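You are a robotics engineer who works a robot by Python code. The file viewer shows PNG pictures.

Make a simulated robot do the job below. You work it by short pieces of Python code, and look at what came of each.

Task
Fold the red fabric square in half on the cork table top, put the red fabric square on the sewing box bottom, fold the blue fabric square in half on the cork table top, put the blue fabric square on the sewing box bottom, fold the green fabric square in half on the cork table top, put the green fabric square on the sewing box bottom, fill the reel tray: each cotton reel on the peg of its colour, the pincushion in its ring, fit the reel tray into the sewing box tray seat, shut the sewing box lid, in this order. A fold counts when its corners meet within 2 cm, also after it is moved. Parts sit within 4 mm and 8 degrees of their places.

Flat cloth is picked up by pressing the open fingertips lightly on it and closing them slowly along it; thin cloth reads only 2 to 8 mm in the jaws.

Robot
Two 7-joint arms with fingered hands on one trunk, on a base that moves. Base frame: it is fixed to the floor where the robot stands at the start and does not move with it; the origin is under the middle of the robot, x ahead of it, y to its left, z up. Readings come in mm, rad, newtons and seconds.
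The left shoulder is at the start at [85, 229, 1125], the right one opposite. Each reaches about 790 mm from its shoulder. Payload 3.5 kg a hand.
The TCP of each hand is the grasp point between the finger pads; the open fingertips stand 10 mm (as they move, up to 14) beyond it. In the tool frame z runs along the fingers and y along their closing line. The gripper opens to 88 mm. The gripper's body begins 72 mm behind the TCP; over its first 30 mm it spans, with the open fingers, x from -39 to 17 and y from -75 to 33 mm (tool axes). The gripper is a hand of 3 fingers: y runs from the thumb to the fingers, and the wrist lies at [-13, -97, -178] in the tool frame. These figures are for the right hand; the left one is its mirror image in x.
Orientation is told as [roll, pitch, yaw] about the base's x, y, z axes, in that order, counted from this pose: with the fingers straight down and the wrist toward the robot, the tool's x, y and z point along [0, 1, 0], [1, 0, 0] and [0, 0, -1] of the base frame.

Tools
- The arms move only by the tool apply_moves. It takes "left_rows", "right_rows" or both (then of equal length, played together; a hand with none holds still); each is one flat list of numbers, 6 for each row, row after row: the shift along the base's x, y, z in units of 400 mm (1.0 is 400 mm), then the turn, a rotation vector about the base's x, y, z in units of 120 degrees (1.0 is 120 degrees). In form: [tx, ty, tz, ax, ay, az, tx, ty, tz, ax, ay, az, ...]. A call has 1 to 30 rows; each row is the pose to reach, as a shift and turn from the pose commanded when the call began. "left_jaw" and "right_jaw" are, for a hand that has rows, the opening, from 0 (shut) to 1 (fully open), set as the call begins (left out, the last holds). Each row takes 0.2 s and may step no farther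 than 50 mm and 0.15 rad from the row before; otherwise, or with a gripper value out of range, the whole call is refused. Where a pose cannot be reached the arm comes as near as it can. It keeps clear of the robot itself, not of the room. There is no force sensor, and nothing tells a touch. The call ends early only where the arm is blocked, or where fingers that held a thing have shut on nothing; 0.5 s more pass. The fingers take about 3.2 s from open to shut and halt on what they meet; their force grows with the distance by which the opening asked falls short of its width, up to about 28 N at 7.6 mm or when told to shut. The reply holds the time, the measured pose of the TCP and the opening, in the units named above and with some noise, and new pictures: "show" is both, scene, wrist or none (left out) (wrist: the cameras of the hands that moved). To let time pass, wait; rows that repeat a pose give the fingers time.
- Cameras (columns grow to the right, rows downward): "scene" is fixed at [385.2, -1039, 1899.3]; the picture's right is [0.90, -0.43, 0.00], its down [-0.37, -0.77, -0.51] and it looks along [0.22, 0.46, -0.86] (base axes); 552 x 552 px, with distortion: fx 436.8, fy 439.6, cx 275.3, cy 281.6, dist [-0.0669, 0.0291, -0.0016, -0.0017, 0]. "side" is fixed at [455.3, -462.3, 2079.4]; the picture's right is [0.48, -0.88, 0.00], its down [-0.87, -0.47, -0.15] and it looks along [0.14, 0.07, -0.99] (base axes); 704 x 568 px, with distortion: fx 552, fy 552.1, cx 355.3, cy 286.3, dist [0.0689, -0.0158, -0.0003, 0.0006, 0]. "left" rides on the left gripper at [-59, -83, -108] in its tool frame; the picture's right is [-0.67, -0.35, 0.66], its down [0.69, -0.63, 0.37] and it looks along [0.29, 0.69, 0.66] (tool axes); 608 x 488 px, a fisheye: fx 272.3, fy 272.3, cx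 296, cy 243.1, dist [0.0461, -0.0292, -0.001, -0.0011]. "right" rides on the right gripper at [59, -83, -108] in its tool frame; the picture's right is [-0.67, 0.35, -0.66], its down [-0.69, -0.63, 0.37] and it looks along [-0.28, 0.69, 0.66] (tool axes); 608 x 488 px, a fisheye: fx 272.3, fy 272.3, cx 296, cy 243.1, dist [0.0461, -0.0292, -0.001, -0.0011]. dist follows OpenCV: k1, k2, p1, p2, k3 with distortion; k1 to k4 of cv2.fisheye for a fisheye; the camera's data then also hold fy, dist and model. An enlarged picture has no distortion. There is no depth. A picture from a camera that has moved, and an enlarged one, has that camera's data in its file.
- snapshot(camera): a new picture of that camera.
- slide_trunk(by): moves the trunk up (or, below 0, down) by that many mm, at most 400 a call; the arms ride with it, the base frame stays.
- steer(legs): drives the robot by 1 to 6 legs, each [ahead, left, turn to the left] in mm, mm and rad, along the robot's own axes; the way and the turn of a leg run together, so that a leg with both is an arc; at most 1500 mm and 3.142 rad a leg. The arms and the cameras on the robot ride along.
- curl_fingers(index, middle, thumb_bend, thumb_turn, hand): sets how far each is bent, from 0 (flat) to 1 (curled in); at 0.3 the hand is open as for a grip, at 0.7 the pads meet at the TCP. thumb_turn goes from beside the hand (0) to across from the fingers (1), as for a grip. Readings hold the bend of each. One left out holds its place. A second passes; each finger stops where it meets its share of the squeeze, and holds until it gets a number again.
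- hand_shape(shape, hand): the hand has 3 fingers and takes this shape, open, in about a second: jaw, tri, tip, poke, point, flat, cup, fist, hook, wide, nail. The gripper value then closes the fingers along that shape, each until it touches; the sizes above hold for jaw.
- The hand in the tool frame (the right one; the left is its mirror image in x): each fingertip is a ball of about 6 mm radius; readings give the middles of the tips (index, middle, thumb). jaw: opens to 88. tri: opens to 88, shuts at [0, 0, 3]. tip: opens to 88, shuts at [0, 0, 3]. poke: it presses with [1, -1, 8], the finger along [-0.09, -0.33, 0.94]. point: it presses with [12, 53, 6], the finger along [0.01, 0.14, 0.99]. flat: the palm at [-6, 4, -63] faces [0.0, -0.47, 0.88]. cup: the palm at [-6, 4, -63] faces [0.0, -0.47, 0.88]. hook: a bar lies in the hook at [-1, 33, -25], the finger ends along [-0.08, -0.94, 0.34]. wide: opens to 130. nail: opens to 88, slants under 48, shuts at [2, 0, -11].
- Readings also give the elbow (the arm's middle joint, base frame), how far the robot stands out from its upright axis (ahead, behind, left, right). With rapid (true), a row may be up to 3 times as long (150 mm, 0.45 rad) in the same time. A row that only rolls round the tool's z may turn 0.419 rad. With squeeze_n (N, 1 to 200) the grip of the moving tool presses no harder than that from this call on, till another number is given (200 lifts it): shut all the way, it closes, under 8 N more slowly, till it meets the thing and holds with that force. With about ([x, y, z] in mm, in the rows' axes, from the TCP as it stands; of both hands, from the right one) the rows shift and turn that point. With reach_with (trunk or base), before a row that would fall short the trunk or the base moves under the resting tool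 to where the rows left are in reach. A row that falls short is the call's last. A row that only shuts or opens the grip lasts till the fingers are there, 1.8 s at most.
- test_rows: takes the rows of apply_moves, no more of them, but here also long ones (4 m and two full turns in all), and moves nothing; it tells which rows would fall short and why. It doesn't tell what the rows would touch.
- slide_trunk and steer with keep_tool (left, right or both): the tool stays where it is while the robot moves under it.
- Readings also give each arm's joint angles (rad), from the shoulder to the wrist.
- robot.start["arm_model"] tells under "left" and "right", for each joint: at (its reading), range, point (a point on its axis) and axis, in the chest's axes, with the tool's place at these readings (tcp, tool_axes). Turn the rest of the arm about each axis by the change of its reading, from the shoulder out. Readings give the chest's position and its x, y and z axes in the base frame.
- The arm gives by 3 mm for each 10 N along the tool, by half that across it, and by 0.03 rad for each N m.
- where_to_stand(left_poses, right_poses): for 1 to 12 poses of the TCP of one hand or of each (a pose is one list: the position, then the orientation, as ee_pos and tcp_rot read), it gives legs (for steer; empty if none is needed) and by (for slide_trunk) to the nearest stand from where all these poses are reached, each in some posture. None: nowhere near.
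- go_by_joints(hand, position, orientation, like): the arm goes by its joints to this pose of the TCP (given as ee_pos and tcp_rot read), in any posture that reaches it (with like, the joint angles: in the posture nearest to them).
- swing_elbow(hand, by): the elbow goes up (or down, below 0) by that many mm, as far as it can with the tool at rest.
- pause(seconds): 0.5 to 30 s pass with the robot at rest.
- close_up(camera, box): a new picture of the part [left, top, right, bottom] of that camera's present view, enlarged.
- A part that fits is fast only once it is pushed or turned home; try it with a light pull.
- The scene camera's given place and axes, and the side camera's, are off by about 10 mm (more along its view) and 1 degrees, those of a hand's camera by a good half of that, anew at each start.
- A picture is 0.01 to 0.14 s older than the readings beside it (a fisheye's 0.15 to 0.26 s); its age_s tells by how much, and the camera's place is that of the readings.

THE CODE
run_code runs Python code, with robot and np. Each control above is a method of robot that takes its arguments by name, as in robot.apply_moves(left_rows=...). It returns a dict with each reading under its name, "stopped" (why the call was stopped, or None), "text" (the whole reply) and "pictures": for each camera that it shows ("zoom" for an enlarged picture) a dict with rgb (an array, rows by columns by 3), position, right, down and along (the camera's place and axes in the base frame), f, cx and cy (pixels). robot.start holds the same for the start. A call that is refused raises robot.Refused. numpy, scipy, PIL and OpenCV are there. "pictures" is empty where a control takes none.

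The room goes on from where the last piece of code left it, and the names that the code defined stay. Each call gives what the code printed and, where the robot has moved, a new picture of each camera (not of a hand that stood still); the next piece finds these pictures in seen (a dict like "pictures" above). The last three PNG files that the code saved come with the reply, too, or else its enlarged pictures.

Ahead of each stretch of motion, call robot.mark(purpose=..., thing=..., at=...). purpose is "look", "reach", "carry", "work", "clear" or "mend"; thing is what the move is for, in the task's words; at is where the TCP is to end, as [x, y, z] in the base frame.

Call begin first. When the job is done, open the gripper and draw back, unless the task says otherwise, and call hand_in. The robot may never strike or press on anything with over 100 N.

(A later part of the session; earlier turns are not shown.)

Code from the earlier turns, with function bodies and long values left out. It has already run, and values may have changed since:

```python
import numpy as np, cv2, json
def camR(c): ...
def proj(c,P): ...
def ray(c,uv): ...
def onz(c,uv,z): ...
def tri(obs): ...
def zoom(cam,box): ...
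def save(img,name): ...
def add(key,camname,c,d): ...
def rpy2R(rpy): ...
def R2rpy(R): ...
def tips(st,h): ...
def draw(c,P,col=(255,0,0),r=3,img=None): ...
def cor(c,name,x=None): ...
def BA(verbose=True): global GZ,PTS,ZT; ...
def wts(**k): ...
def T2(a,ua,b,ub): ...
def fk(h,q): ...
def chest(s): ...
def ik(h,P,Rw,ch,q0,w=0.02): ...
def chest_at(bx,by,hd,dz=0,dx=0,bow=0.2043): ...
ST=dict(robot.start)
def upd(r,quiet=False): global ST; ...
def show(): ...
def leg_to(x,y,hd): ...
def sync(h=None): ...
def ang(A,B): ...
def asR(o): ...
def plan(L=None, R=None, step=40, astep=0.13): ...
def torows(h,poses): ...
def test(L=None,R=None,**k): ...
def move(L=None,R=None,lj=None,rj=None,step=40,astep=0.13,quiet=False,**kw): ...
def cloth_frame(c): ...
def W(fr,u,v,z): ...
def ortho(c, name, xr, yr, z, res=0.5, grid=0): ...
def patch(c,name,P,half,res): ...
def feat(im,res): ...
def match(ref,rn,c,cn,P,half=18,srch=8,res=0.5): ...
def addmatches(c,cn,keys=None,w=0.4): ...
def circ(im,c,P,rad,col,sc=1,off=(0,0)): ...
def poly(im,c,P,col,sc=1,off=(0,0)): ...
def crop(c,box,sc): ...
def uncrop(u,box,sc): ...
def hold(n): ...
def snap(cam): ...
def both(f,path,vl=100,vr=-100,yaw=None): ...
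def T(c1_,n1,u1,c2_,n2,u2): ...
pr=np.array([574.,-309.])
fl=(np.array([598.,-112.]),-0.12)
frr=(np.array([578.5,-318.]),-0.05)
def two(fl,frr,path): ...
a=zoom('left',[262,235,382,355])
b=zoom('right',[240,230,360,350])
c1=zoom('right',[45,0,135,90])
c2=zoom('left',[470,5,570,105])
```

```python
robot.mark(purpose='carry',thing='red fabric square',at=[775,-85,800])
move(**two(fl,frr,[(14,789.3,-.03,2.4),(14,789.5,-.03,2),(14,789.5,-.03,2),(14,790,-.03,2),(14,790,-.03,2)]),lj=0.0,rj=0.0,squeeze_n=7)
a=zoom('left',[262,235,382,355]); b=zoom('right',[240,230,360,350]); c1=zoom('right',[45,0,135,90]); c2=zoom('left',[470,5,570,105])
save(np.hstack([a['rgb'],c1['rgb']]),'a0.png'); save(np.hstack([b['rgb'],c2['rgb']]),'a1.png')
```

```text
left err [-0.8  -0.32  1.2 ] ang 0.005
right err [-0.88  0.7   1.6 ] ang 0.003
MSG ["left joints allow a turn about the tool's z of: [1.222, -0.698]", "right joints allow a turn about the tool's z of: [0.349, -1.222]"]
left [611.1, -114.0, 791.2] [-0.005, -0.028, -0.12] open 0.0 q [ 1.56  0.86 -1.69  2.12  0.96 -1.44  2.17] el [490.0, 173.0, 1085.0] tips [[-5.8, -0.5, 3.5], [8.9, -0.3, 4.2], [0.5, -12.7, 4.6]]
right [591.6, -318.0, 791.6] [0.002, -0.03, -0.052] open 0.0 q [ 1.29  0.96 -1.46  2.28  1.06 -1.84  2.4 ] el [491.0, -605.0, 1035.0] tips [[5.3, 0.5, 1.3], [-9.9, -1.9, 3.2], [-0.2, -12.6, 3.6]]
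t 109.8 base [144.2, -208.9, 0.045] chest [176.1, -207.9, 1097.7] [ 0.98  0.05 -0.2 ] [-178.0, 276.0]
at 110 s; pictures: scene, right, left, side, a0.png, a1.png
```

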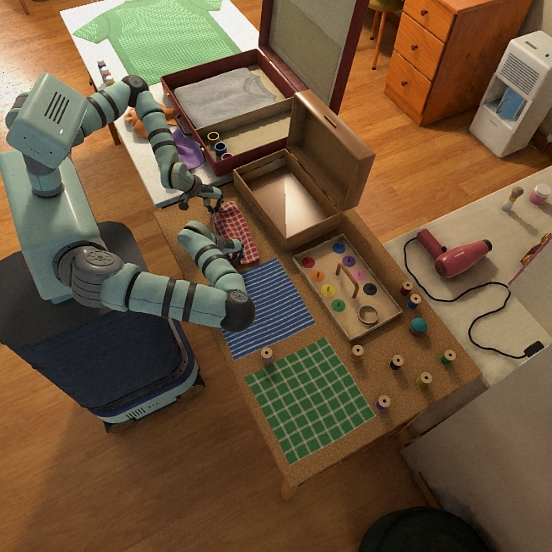

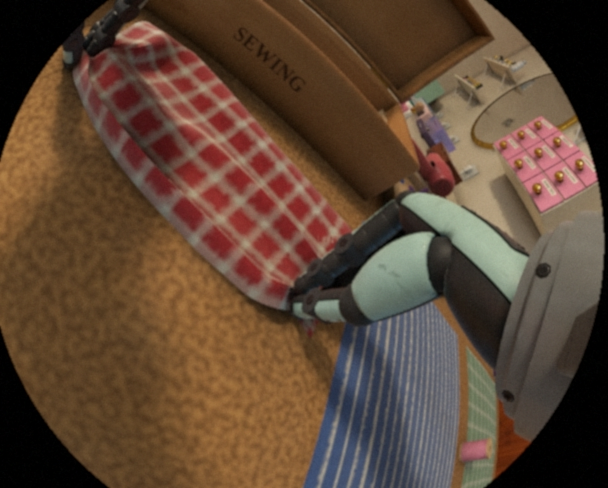

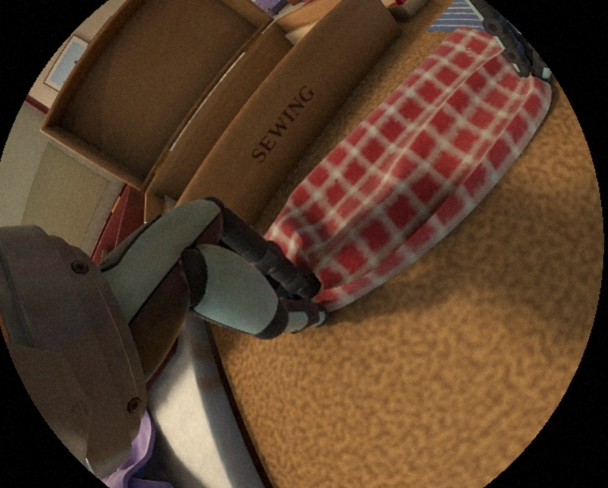

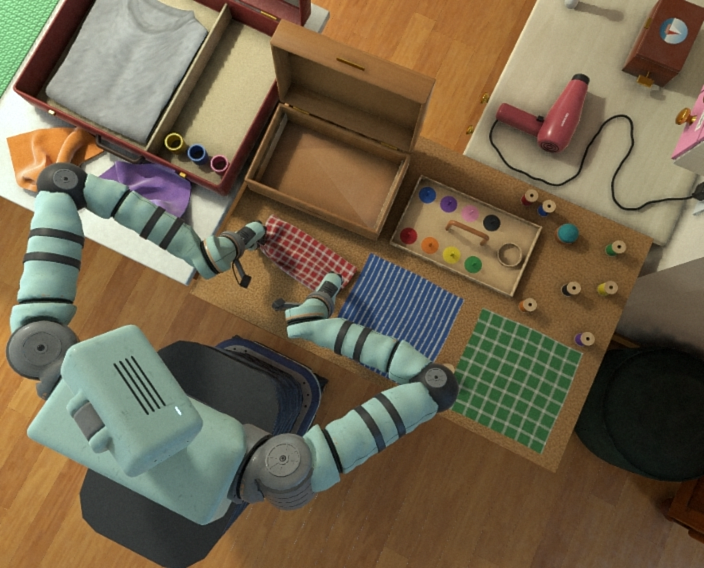

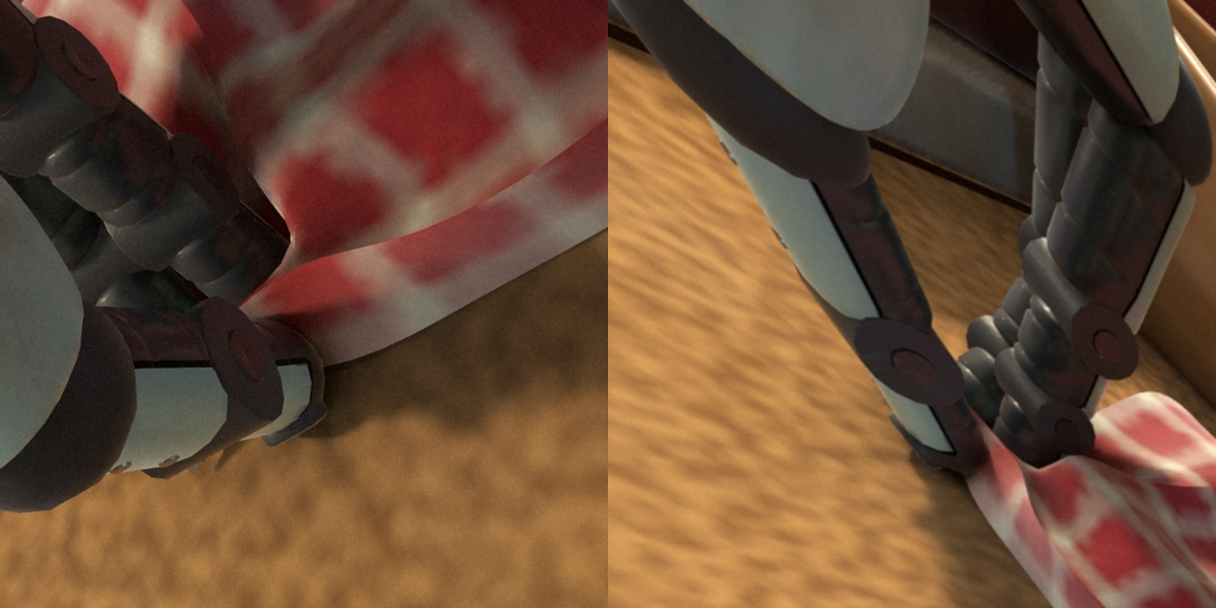

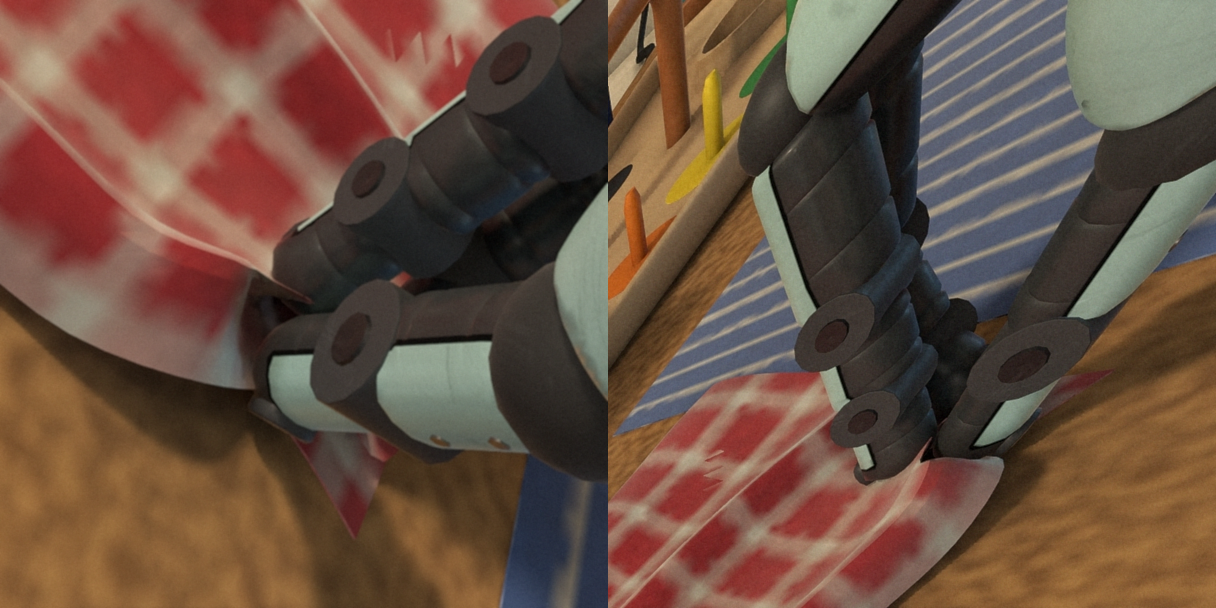

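```python
print(onz(cor(b,'right'),[(356,538)],ZT+1))
move(**two(fl,frr,[(12,810,-.03,5)]))
a=zoom('left',[262,235,382,355]); b=zoom('right',[240,230,360,350]); c1=zoom('right',[35,10,135,110]); c2=zoom('left',[470,15,570,115])
save(np.hstack([a['rgb'],c1['rgb']]),'a0.png'); save(np.hstack([b['rgb'],c2['rgb']]),'a1.png')
```

```text
[ 570.72 -335.47  780.17]
left err [ 0.39 -0.46  0.2 ] ang 0.005
right err [ 0.41 -0.4  -0.1 ] ang 0.002
MSG ["left joints allow a turn about the tool's z of: [1.047, -0.698]", "right joints allow a turn about the tool's z of: [0.349, -1.222]"]
left [610.3, -113.9, 810.2] [-0.005, -0.03, -0.119] open 0.0 q [ 1.6   0.89 -1.67  2.16  1.02 -1.46  2.18] el [489.0, 177.0, 1097.0] tips [[-6.5, -0.4, 3.1], [9.9, -0.9, 3.8], [0.3, -11.7, 4.3]]
right [590.9, -319.0, 809.9] [0.0, -0.031, -0.052] open 0.0 q [ 1.32  0.98 -1.43  2.32  1.13 -1.88  2.42] el [493.0, -607.0, 1047.0] tips [[4.4, 0.2, 2.9], [-9.9, -1.9, 3.2], [0.4, -10.3, 4.1]]
t 111.7 base [144.2, -208.9, 0.045] chest [178.1, -208.2, 1097.6] [ 0.98  0.05 -0.2 ] [-178.0, 276.0]
at 112 s; pictures: scene, right, left, side, a0.png, a1.png
```

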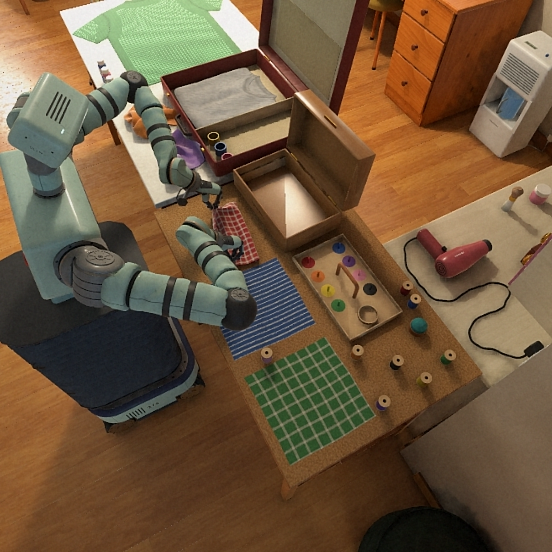

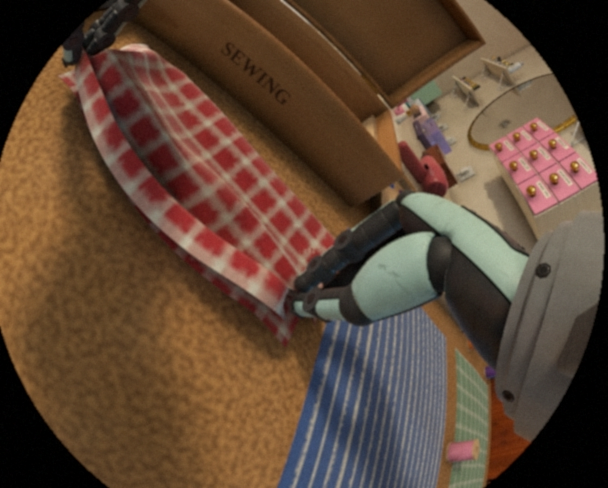

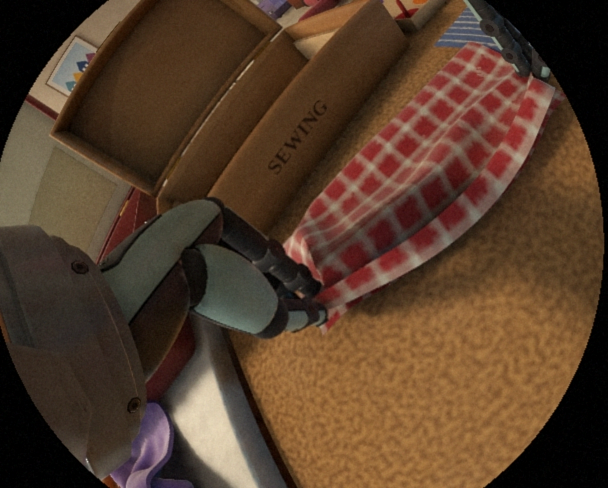

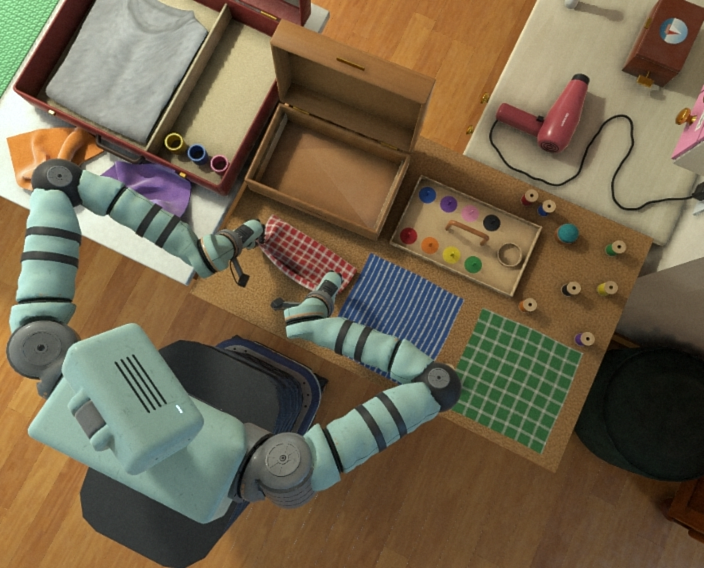

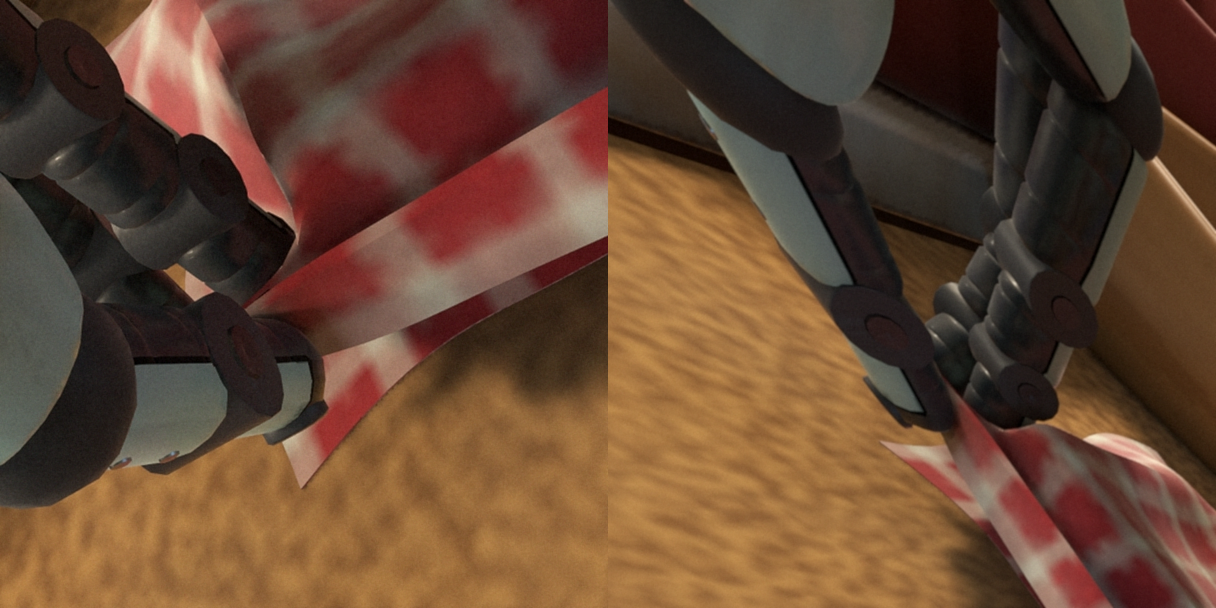

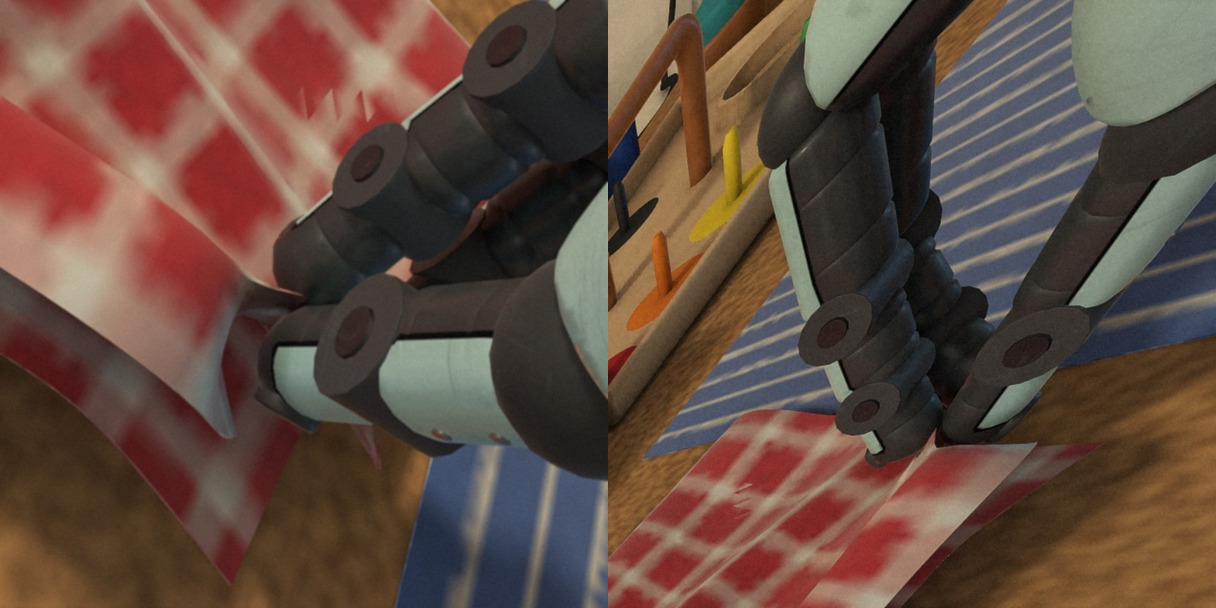

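```python
print(onz(cor(a,'left'),[(303,489),(420,362),(520,295)],ZT+1)); print(onz(cor(b,'right'),[(232,584),(110,440),(0,355)],ZT+1))
print(T(a,'left',(303,489),c1,'right',(273,441)),T(b,'right',(232,584),c2,'left',(497,443)))
print(T(b,'right',(232,436),c2,'left',(428,443)))
print(tips(ST,'left'),tips(ST,'right'))
```

```text
[[ 599.38  -96.38  780.17]
 [ 599.95 -119.97  780.17]
 [ 596.41 -135.67  780.17]]
[[ 565.62 -334.32  780.17]
 [ 571.15 -310.55  780.17]
 [ 571.25 -292.78  780.17]]
(array([601.43, -95.38, 777.93]), array([0.64, 0.64])) (array([ 567.13, -336.63,  776.36]), array([0.45, 0.45]))
(array([ 571.02, -316.22,  796.13]), array([0.81, 0.81]))
[[ 609.22 -120.33  807.12]
 [ 610.69 -104.    806.33]
 [ 598.85 -112.25  805.55]] [[ 591.42 -314.62  807.01]
 [ 588.59 -328.79  806.64]
 [ 580.77 -318.07  805.48]]
at 112 s; pictures: none, as the robot has not moved
```

```python
robot.mark(purpose='mend',thing='red fabric square',at=[631,-116,789])
fl=(np.array([600.,-113.]),-0.08); frr=(np.array([570.,-318.]),-0.05)
move(**two(fl,frr,[(40,806,-.03,8),(47,796,-.03,6)]),quiet=True)
move(**two(fl,frr,[(31,796,-.03,3.3),(31,792,-.03,3),(31,788.8,-.03,2)]),lj=0.34,rj=0.34)
a=zoom('left',[262,235,382,355]); b=zoom('right',[240,230,360,350]); c1=zoom('right',[35,10,135,110]); c2=zoom('left',[470,15,570,115])
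save(np.hstack([a['rgb'],c1['rgb']]),'a0.png'); save(np.hstack([b['rgb'],c2['rgb']]),'a1.png')
```

```text
left err [ 0.45 -0.24 -0.1 ] ang 0.002
right err [ 0.76 -0.45  0.1 ] ang 0.004
MSG ["left joints allow a turn about the tool's z of: [0.873, -0.698]", "right joints allow a turn about the tool's z of: [0.524, -1.047]"]
left err [-0.4  -0.02  1.8 ] ang 0.002
right err [-0.16 -0.15  2.  ] ang 0.003
MSG ["left joints allow a turn about the tool's z of: [1.047, -0.698]", "right joints allow a turn about the tool's z of: [0.349, -1.222]"]
left [630.5, -115.5, 790.6] [0.0, -0.03, -0.082] open 30.0 q [ 1.57  0.83 -1.67  2.05  1.   -1.43  2.16] el [494.0, 166.0, 1084.0] tips [[-4.8, 21.0, 3.6], [9.3, 21.3, 3.4], [0.9, -20.3, 1.2]]
right [600.8, -319.7, 790.8] [0.002, -0.03, -0.052] open 30.0 q [ 1.3   0.97 -1.45  2.25  1.05 -1.8   2.37] el [491.0, -606.0, 1037.0] tips [[4.6, 20.3, 3.4], [-9.5, 21.0, 4.0], [-0.1, -21.6, 1.7]]
t 116.0 base [144.2, -208.9, 0.045] chest [176.3, -208.0, 1098.1] [ 0.98  0.05 -0.2 ] [-178.0, 276.0]
at 116 s; pictures: scene, right, left, side, a0.png, a1.png
```

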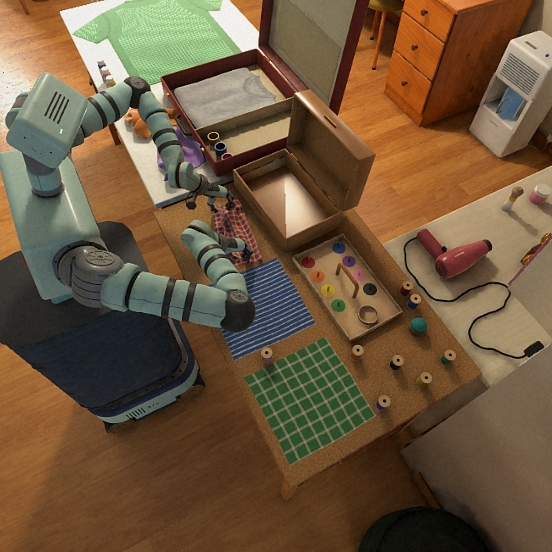

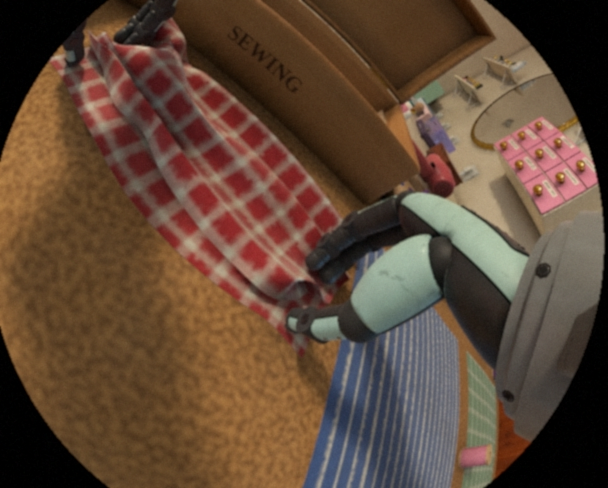

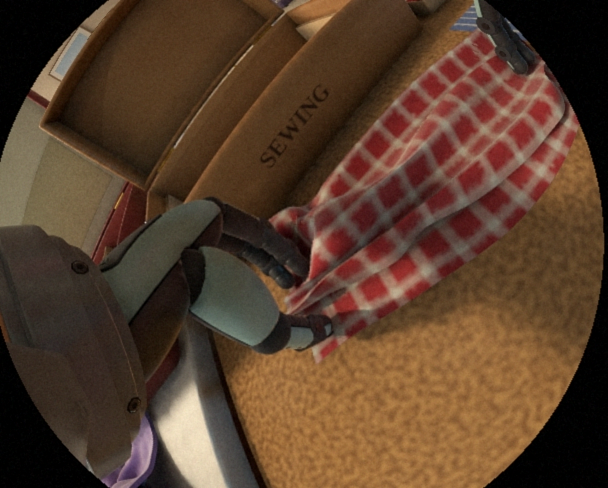

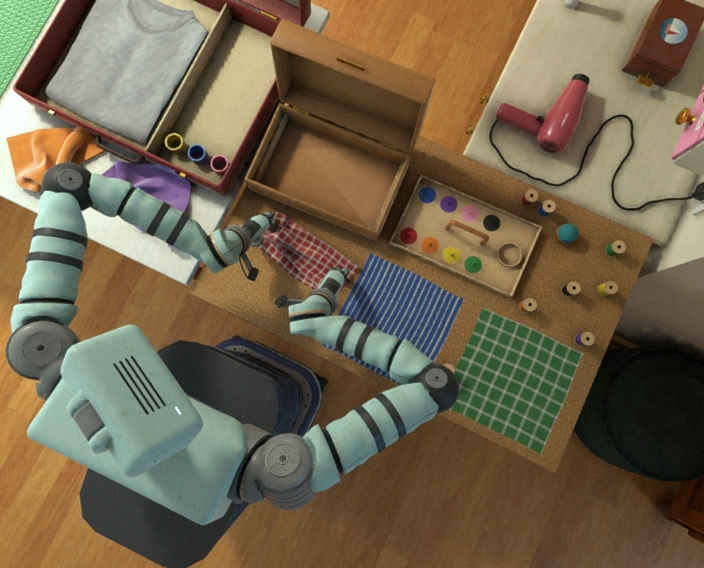

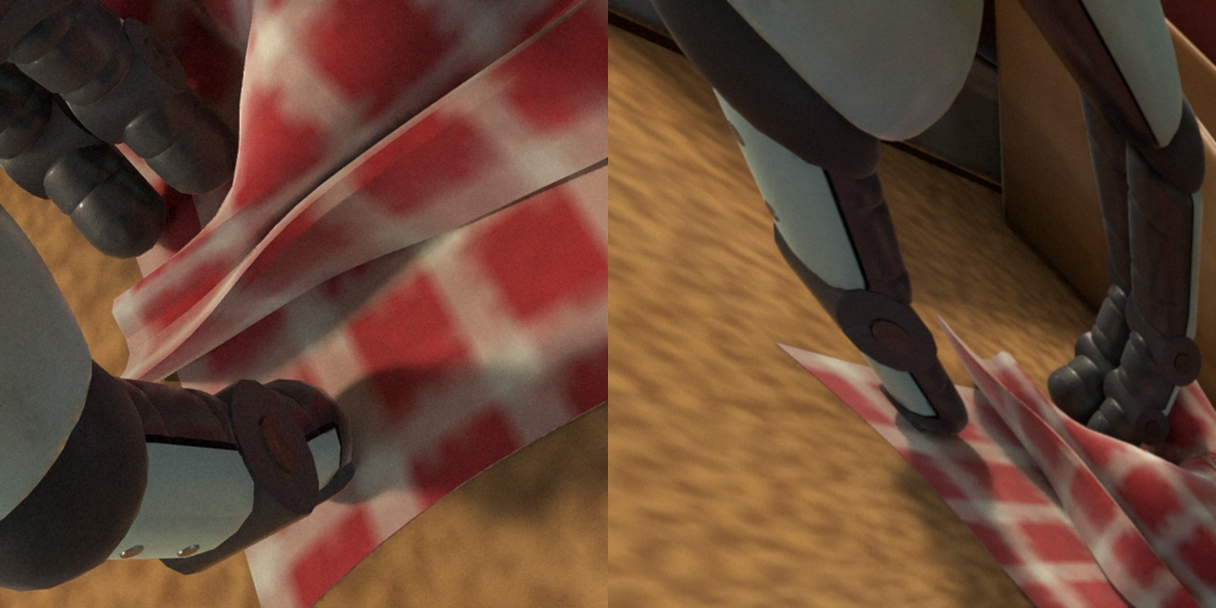

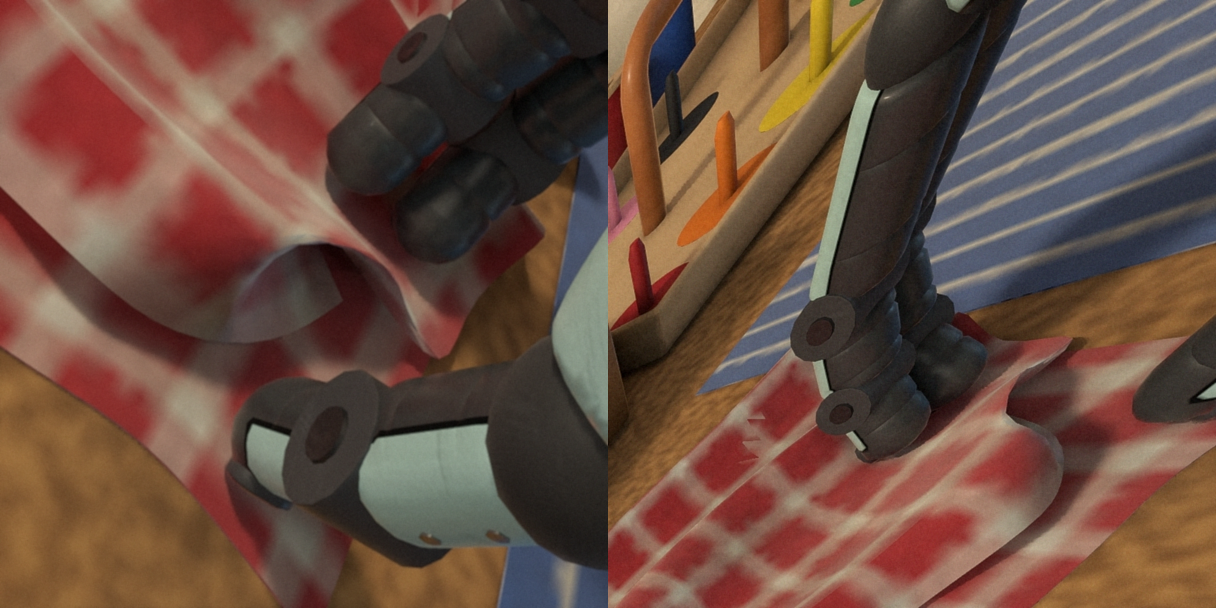

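```python
print('Rtop',onz(cor(b,'right'),[(340,300)],ZT+2))
b2=zoom('right',[260,280,340,360]); a2=zoom('left',[275,290,355,370])
print(tips(ST,'left'),tips(ST,'right'))
print('Lcrest',T(a,'left',(125,378),c1,'right',(327,315)))
```

```text
Rtop [ 604.62 -323.05  781.17]
[[ 651.13 -122.01  787.63]
 [ 652.58 -107.98  787.84]
 [ 610.39 -112.94  788.79]] [[ 621.4  -316.16  788.02]
 [ 621.39 -330.28  787.41]
 [ 579.28 -318.68  788.45]]
Lcrest (array([ 624.48, -102.38,  795.93]), array([0.52, 0.52]))
at 116 s; pictures: 239_zoom.png, 240_zoom.png
```

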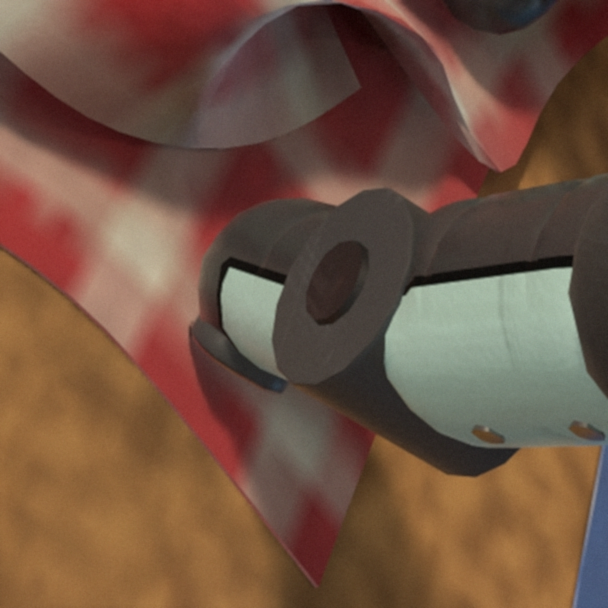

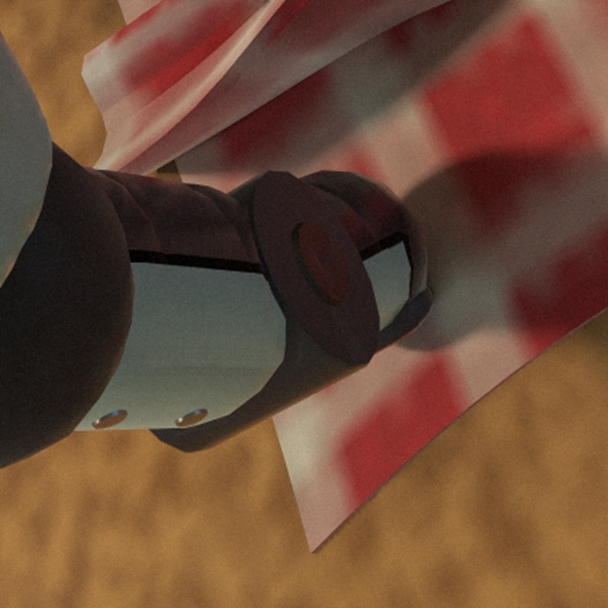

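```python
print(onz(cor(b2,'right'),[(317,587),(190,425)],ZT+1),onz(cor(a2,'left'),[(313,552),(460,415)],ZT+1))
fl=(np.array([627.,-112.]),-0.17); frr=(np.array([597.5,-323.5]),0.08)
move(L=[([630,-115,792.5],None,4),(W(fl,0,0,792.5),[0,-.03,fl[1]],2),(W(fl,0,0,788.8),None,2)],R=[([600,-320,792.5],None,4),(W(frr,0,0,792.5),[0,-.03,frr[1]],2),(W(frr,0,0,788.8),None,2)],lj=0.42,rj=0.42,quiet=True)
b2=zoom('right',[260,280,340,360]); a2=zoom('left',[275,290,355,370])
move(**two(fl,frr,[(16,789,-.03,2.7),(16,789.3,-.03,2),(16,789.3,-.03,2),(16,790,-.03,2),(16,790,-.03,2)]),lj=0.0,rj=0.0,squeeze_n=7)
a=zoom('left',[262,235,382,355]); b=zoom('right',[240,230,360,350]); c1=zoom('right',[35,10,135,110]); c2=zoom('left',[470,15,570,115])
save(np.hstack([a2['rgb'],b2['rgb']]),'a2.png');save(np.hstack([a['rgb'],c1['rgb']]),'a0.png'); save(np.hstack([b['rgb'],c2['rgb']]),'a1.png')
```

```text
[[ 565.38 -334.64  780.17]
 [ 569.66 -319.02  780.17]] [[ 596.86  -95.48  780.17]
 [ 596.84 -112.06  780.17]]
left err [-0.2  0.   2.1] ang 0.004
right err [-0.4 -0.2  1.7] ang 0.003
MSG ["left joints allow a turn about the tool's z of: [1.047, -0.698]", "right joints allow a turn about the tool's z of: [0.524, -1.047]"]
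left err [-0.07 -0.29  0.1 ] ang 0.002
right err [-0.25 -0.18  0.2 ] ang 0.005
MSG ["left joints allow a turn about the tool's z of: [0.873, -0.873]", "right joints allow a turn about the tool's z of: [0.524, -1.047]"]
left [642.7, -115.0, 790.1] [-0.002, -0.03, -0.171] open 2.1 q [ 1.56  0.86 -1.67  2.01  0.95 -1.3   2.  ] el [491.0, 172.0, 1085.0] tips [[-3.7, -3.8, 0.9], [9.4, -4.6, 1.8], [-0.6, -16.9, 2.0]]
right [613.2, -322.4, 790.2] [-0.004, -0.028, 0.082] open 6.8 q [ 1.29  1.02 -1.44  2.22  0.97 -1.6   2.13] el [484.0, -618.0, 1044.0] tips [[4.1, -3.9, 1.2], [-9.0, -1.4, 2.6], [1.1, -20.5, 2.0]]
t 120.2 base [144.2, -208.9, 0.045] chest [177.1, -208.2, 1097.8] [ 0.98  0.05 -0.2 ] [-178.0, 276.0]
at 121 s; pictures: scene, right, left, side, a2.png, a0.png, a1.png
```

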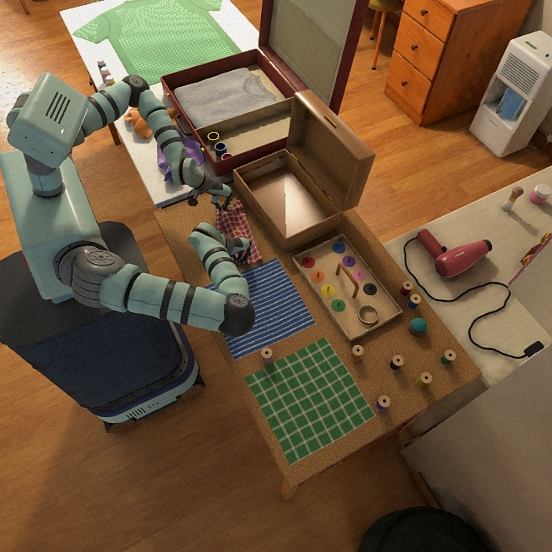

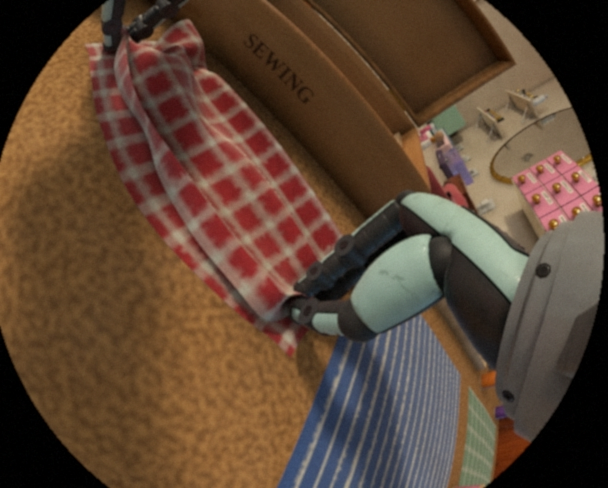

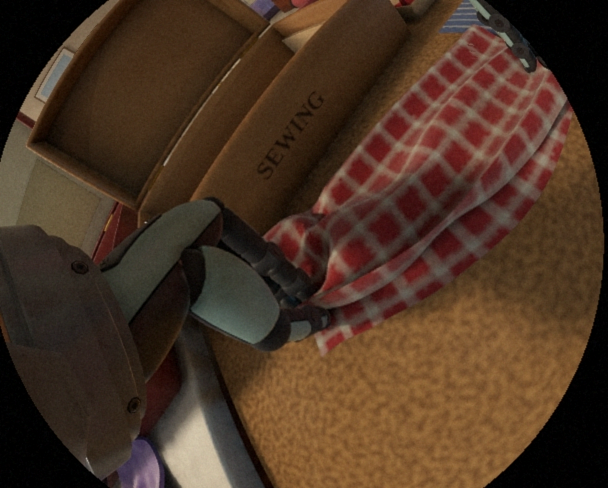

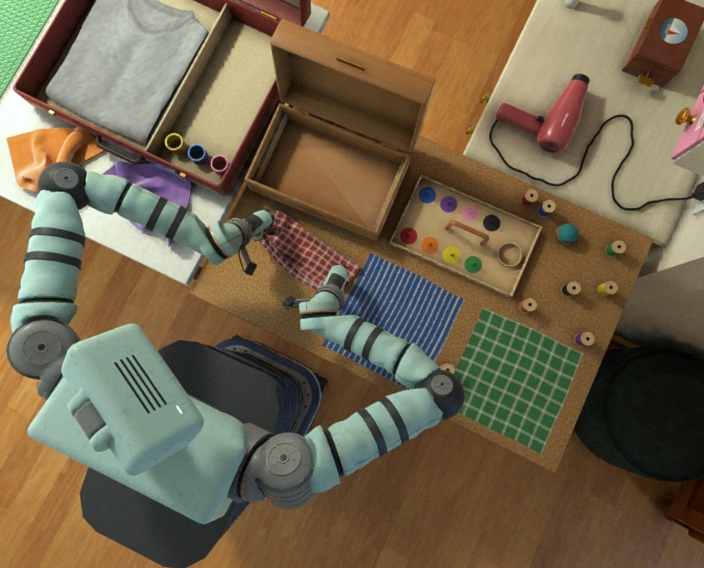

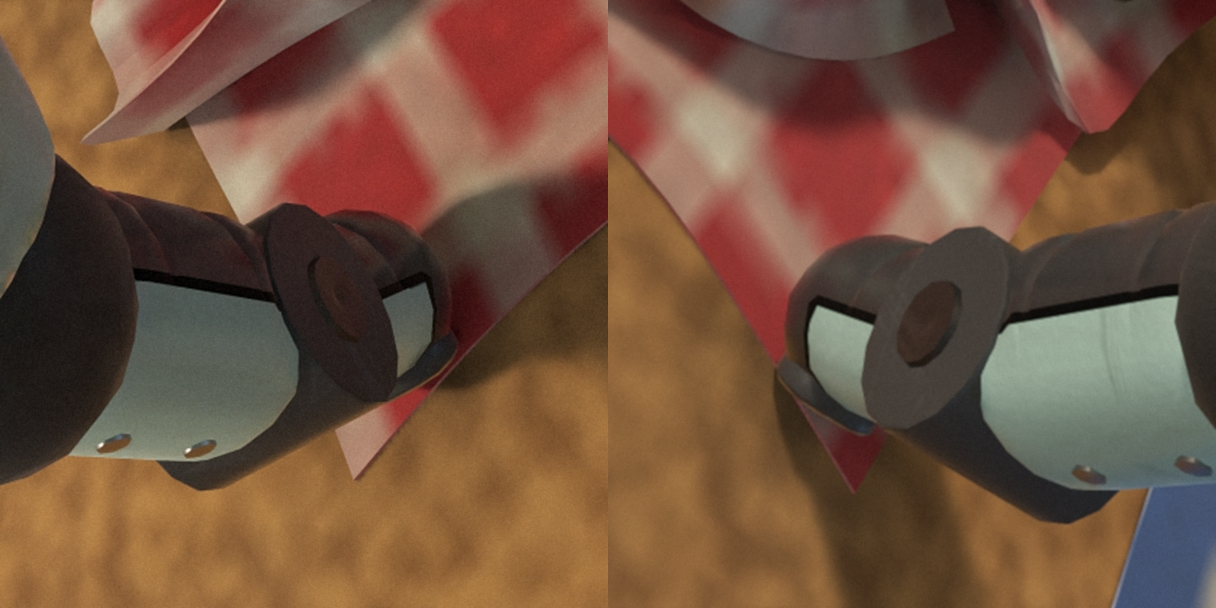

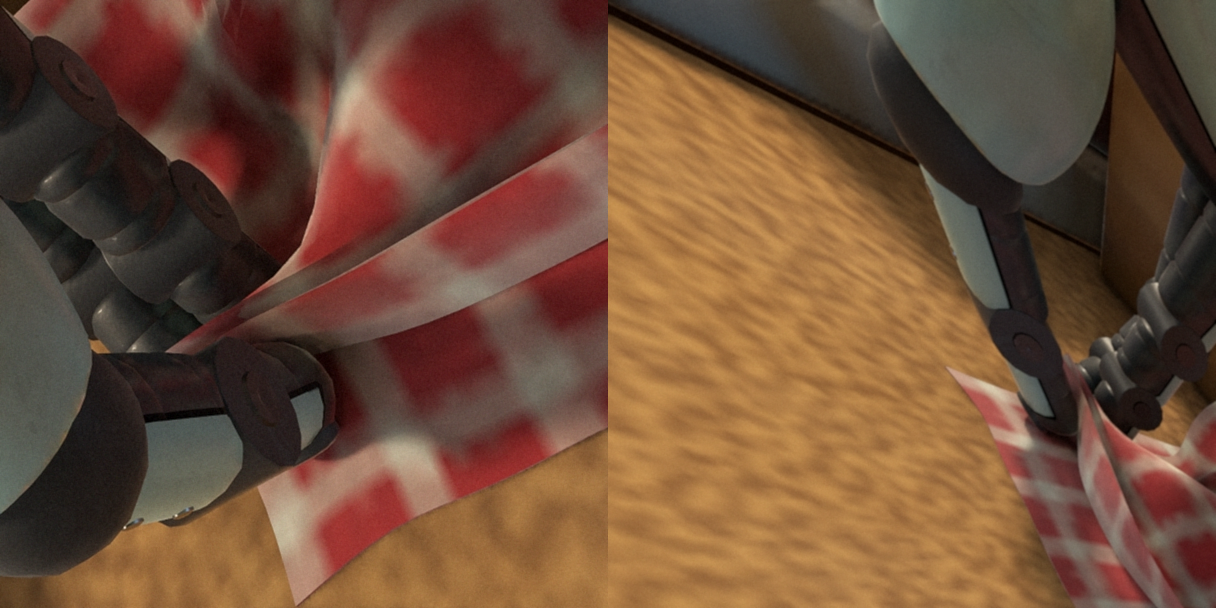

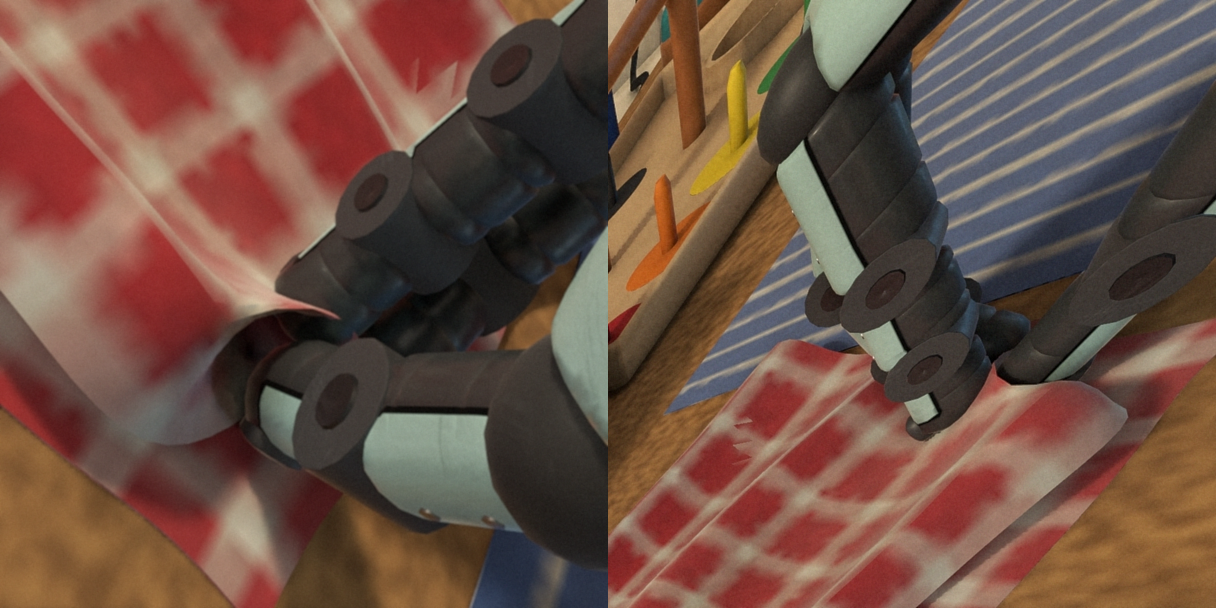

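```python
print(onz(cor(a,'left'),[(297,605),(420,515)],ZT+1))
b2=zoom('right',[250,290,330,370])
fl=(np.array([650.,-114.]),-0.14); frr=(np.array([620.,-321.]),0.06)
move(**two(fl,frr,[(0,794,-.06,3)]),quiet=True)
for h in('left','right'): upd(robot.curl_fingers(hand=h,index=0.7,middle=0.7,thumb_bend=0.3),quiet=True)
show(); print(tips(ST,'left'),tips(ST,'right'))
a=zoom('left',[262,245,412,405]); b=zoom('right',[200,240,360,400]); c1=zoom('right',[35,0,145,110]); c2=zoom('left',[470,15,600,145])
save(np.hstack([a['rgb'],c1['rgb']]),'a0.png'); save(np.hstack([b['rgb'],c2['rgb']]),'a1.png')
```

```text
[[ 611.35  -97.48  780.17]
 [ 607.72 -115.29  780.17]]
left err [ 0.4  0.  -0.4] ang 0.006
right err [ 0.1 -0.6  0.2] ang 0.005
MSG ["left joints allow a turn about the tool's z of: [1.047, -0.873]", "right joints allow a turn about the tool's z of: [0.524, -1.047]"]
left [650.3, -114.0, 793.5] [-0.002, -0.059, -0.145] open 43.1 q [ 1.56  0.86 -1.66  2.01  0.93 -1.32  2.04] el [491.0, 172.0, 1084.0] tips [[-4.2, 7.6, 3.9], [9.3, 4.4, 2.9], [5.8, -48.5, 1.0]]
right [620.1, -321.4, 793.7] [-0.004, -0.058, 0.059] open 26.4 q [ 1.29  1.01 -1.44  2.22  0.96 -1.64  2.17] el [485.0, -616.0, 1043.0] tips [[5.9, 2.0, 4.3], [-9.2, 4.0, 4.4], [-3.9, -38.1, 4.0]]
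t 124.3 base [144.2, -208.9, 0.045] chest [178.1, -208.2, 1097.8] [ 0.98  0.05 -0.2 ] [-178.0, 276.0]
[[ 657.43 -119.29  790.06]
 [ 656.16 -105.46  790.85]
 [ 603.29 -101.28  789.63]] [[ 622.   -315.39  789.5 ]
 [ 624.88 -330.35  789.58]
 [ 582.59 -327.54  787.51]]
at 124 s; pictures: scene, right, left, side, a0.png, a1.png
```

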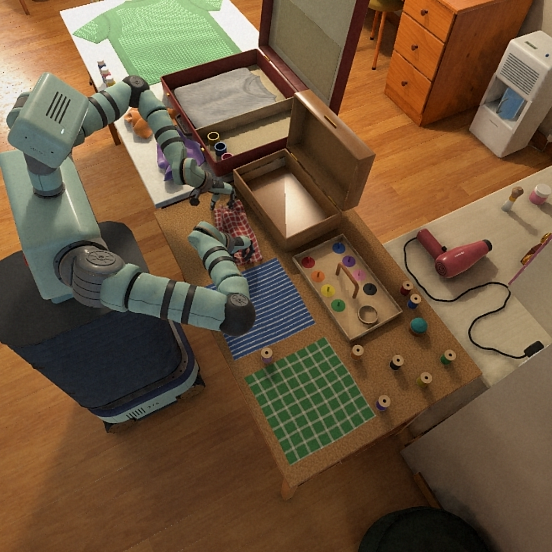

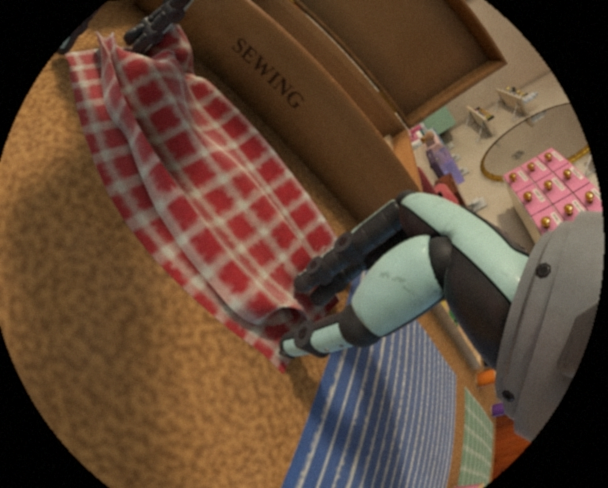

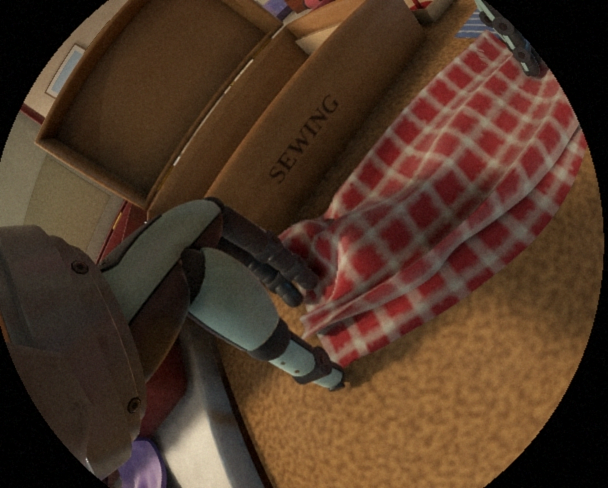

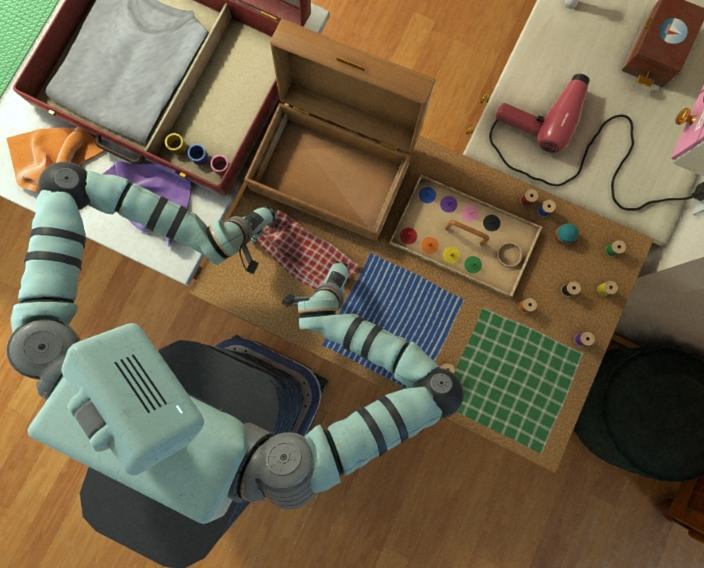

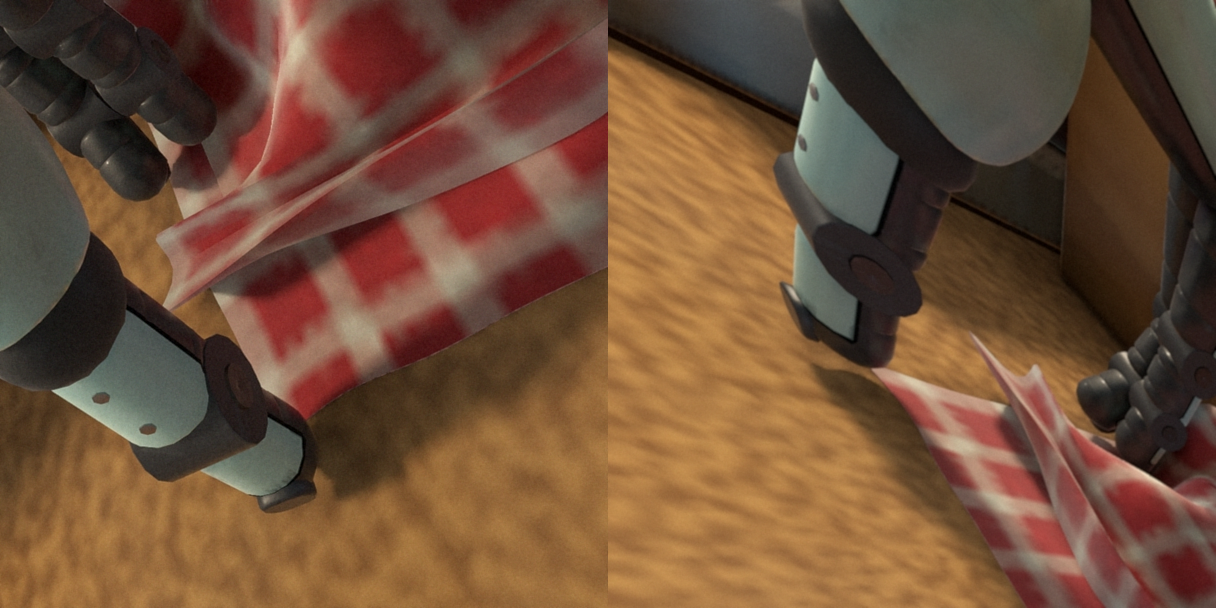

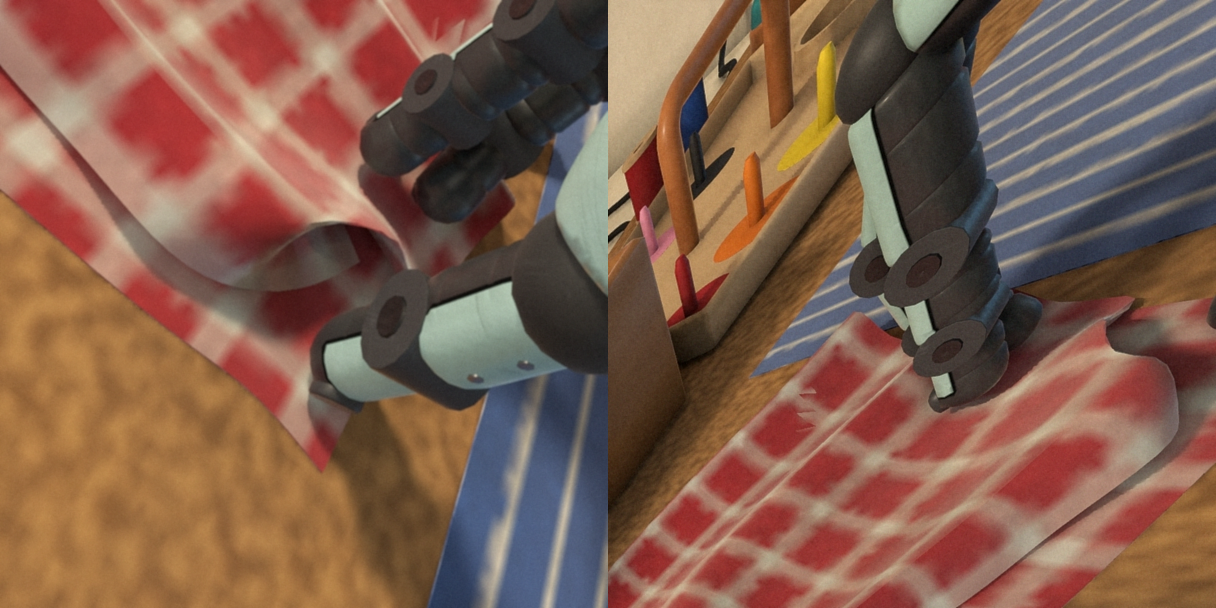

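```python
print(onz(cor(b,'right'),[(323,473),(358,262),(250,392)],ZT+1.5))
print(onz(cor(a,'left'),[(312,415),(400,368),(215,285)],ZT+1.5), T(a,'left',(165,310),c1,'right',(362,330)))
b2=zoom('right',[240,290,340,390])
print(ST['right_bend'],ST['left_bend'])
```

```text
[[ 572.91 -334.32  780.67]
 [ 605.   -324.85  780.67]
 [ 574.61 -317.39  780.67]]
[[ 606.05 -105.16  780.67]
 [ 601.76 -120.84  780.67]
 [ 634.1  -102.56  780.67]] (array([628.24, -99.52, 795.1 ]), array([0.22, 0.22]))
[0.7, 0.7, 0.34, 1.0] [0.66, 0.7, 0.35, 1.0]
at 124 s; pictures: 259_zoom.png
```

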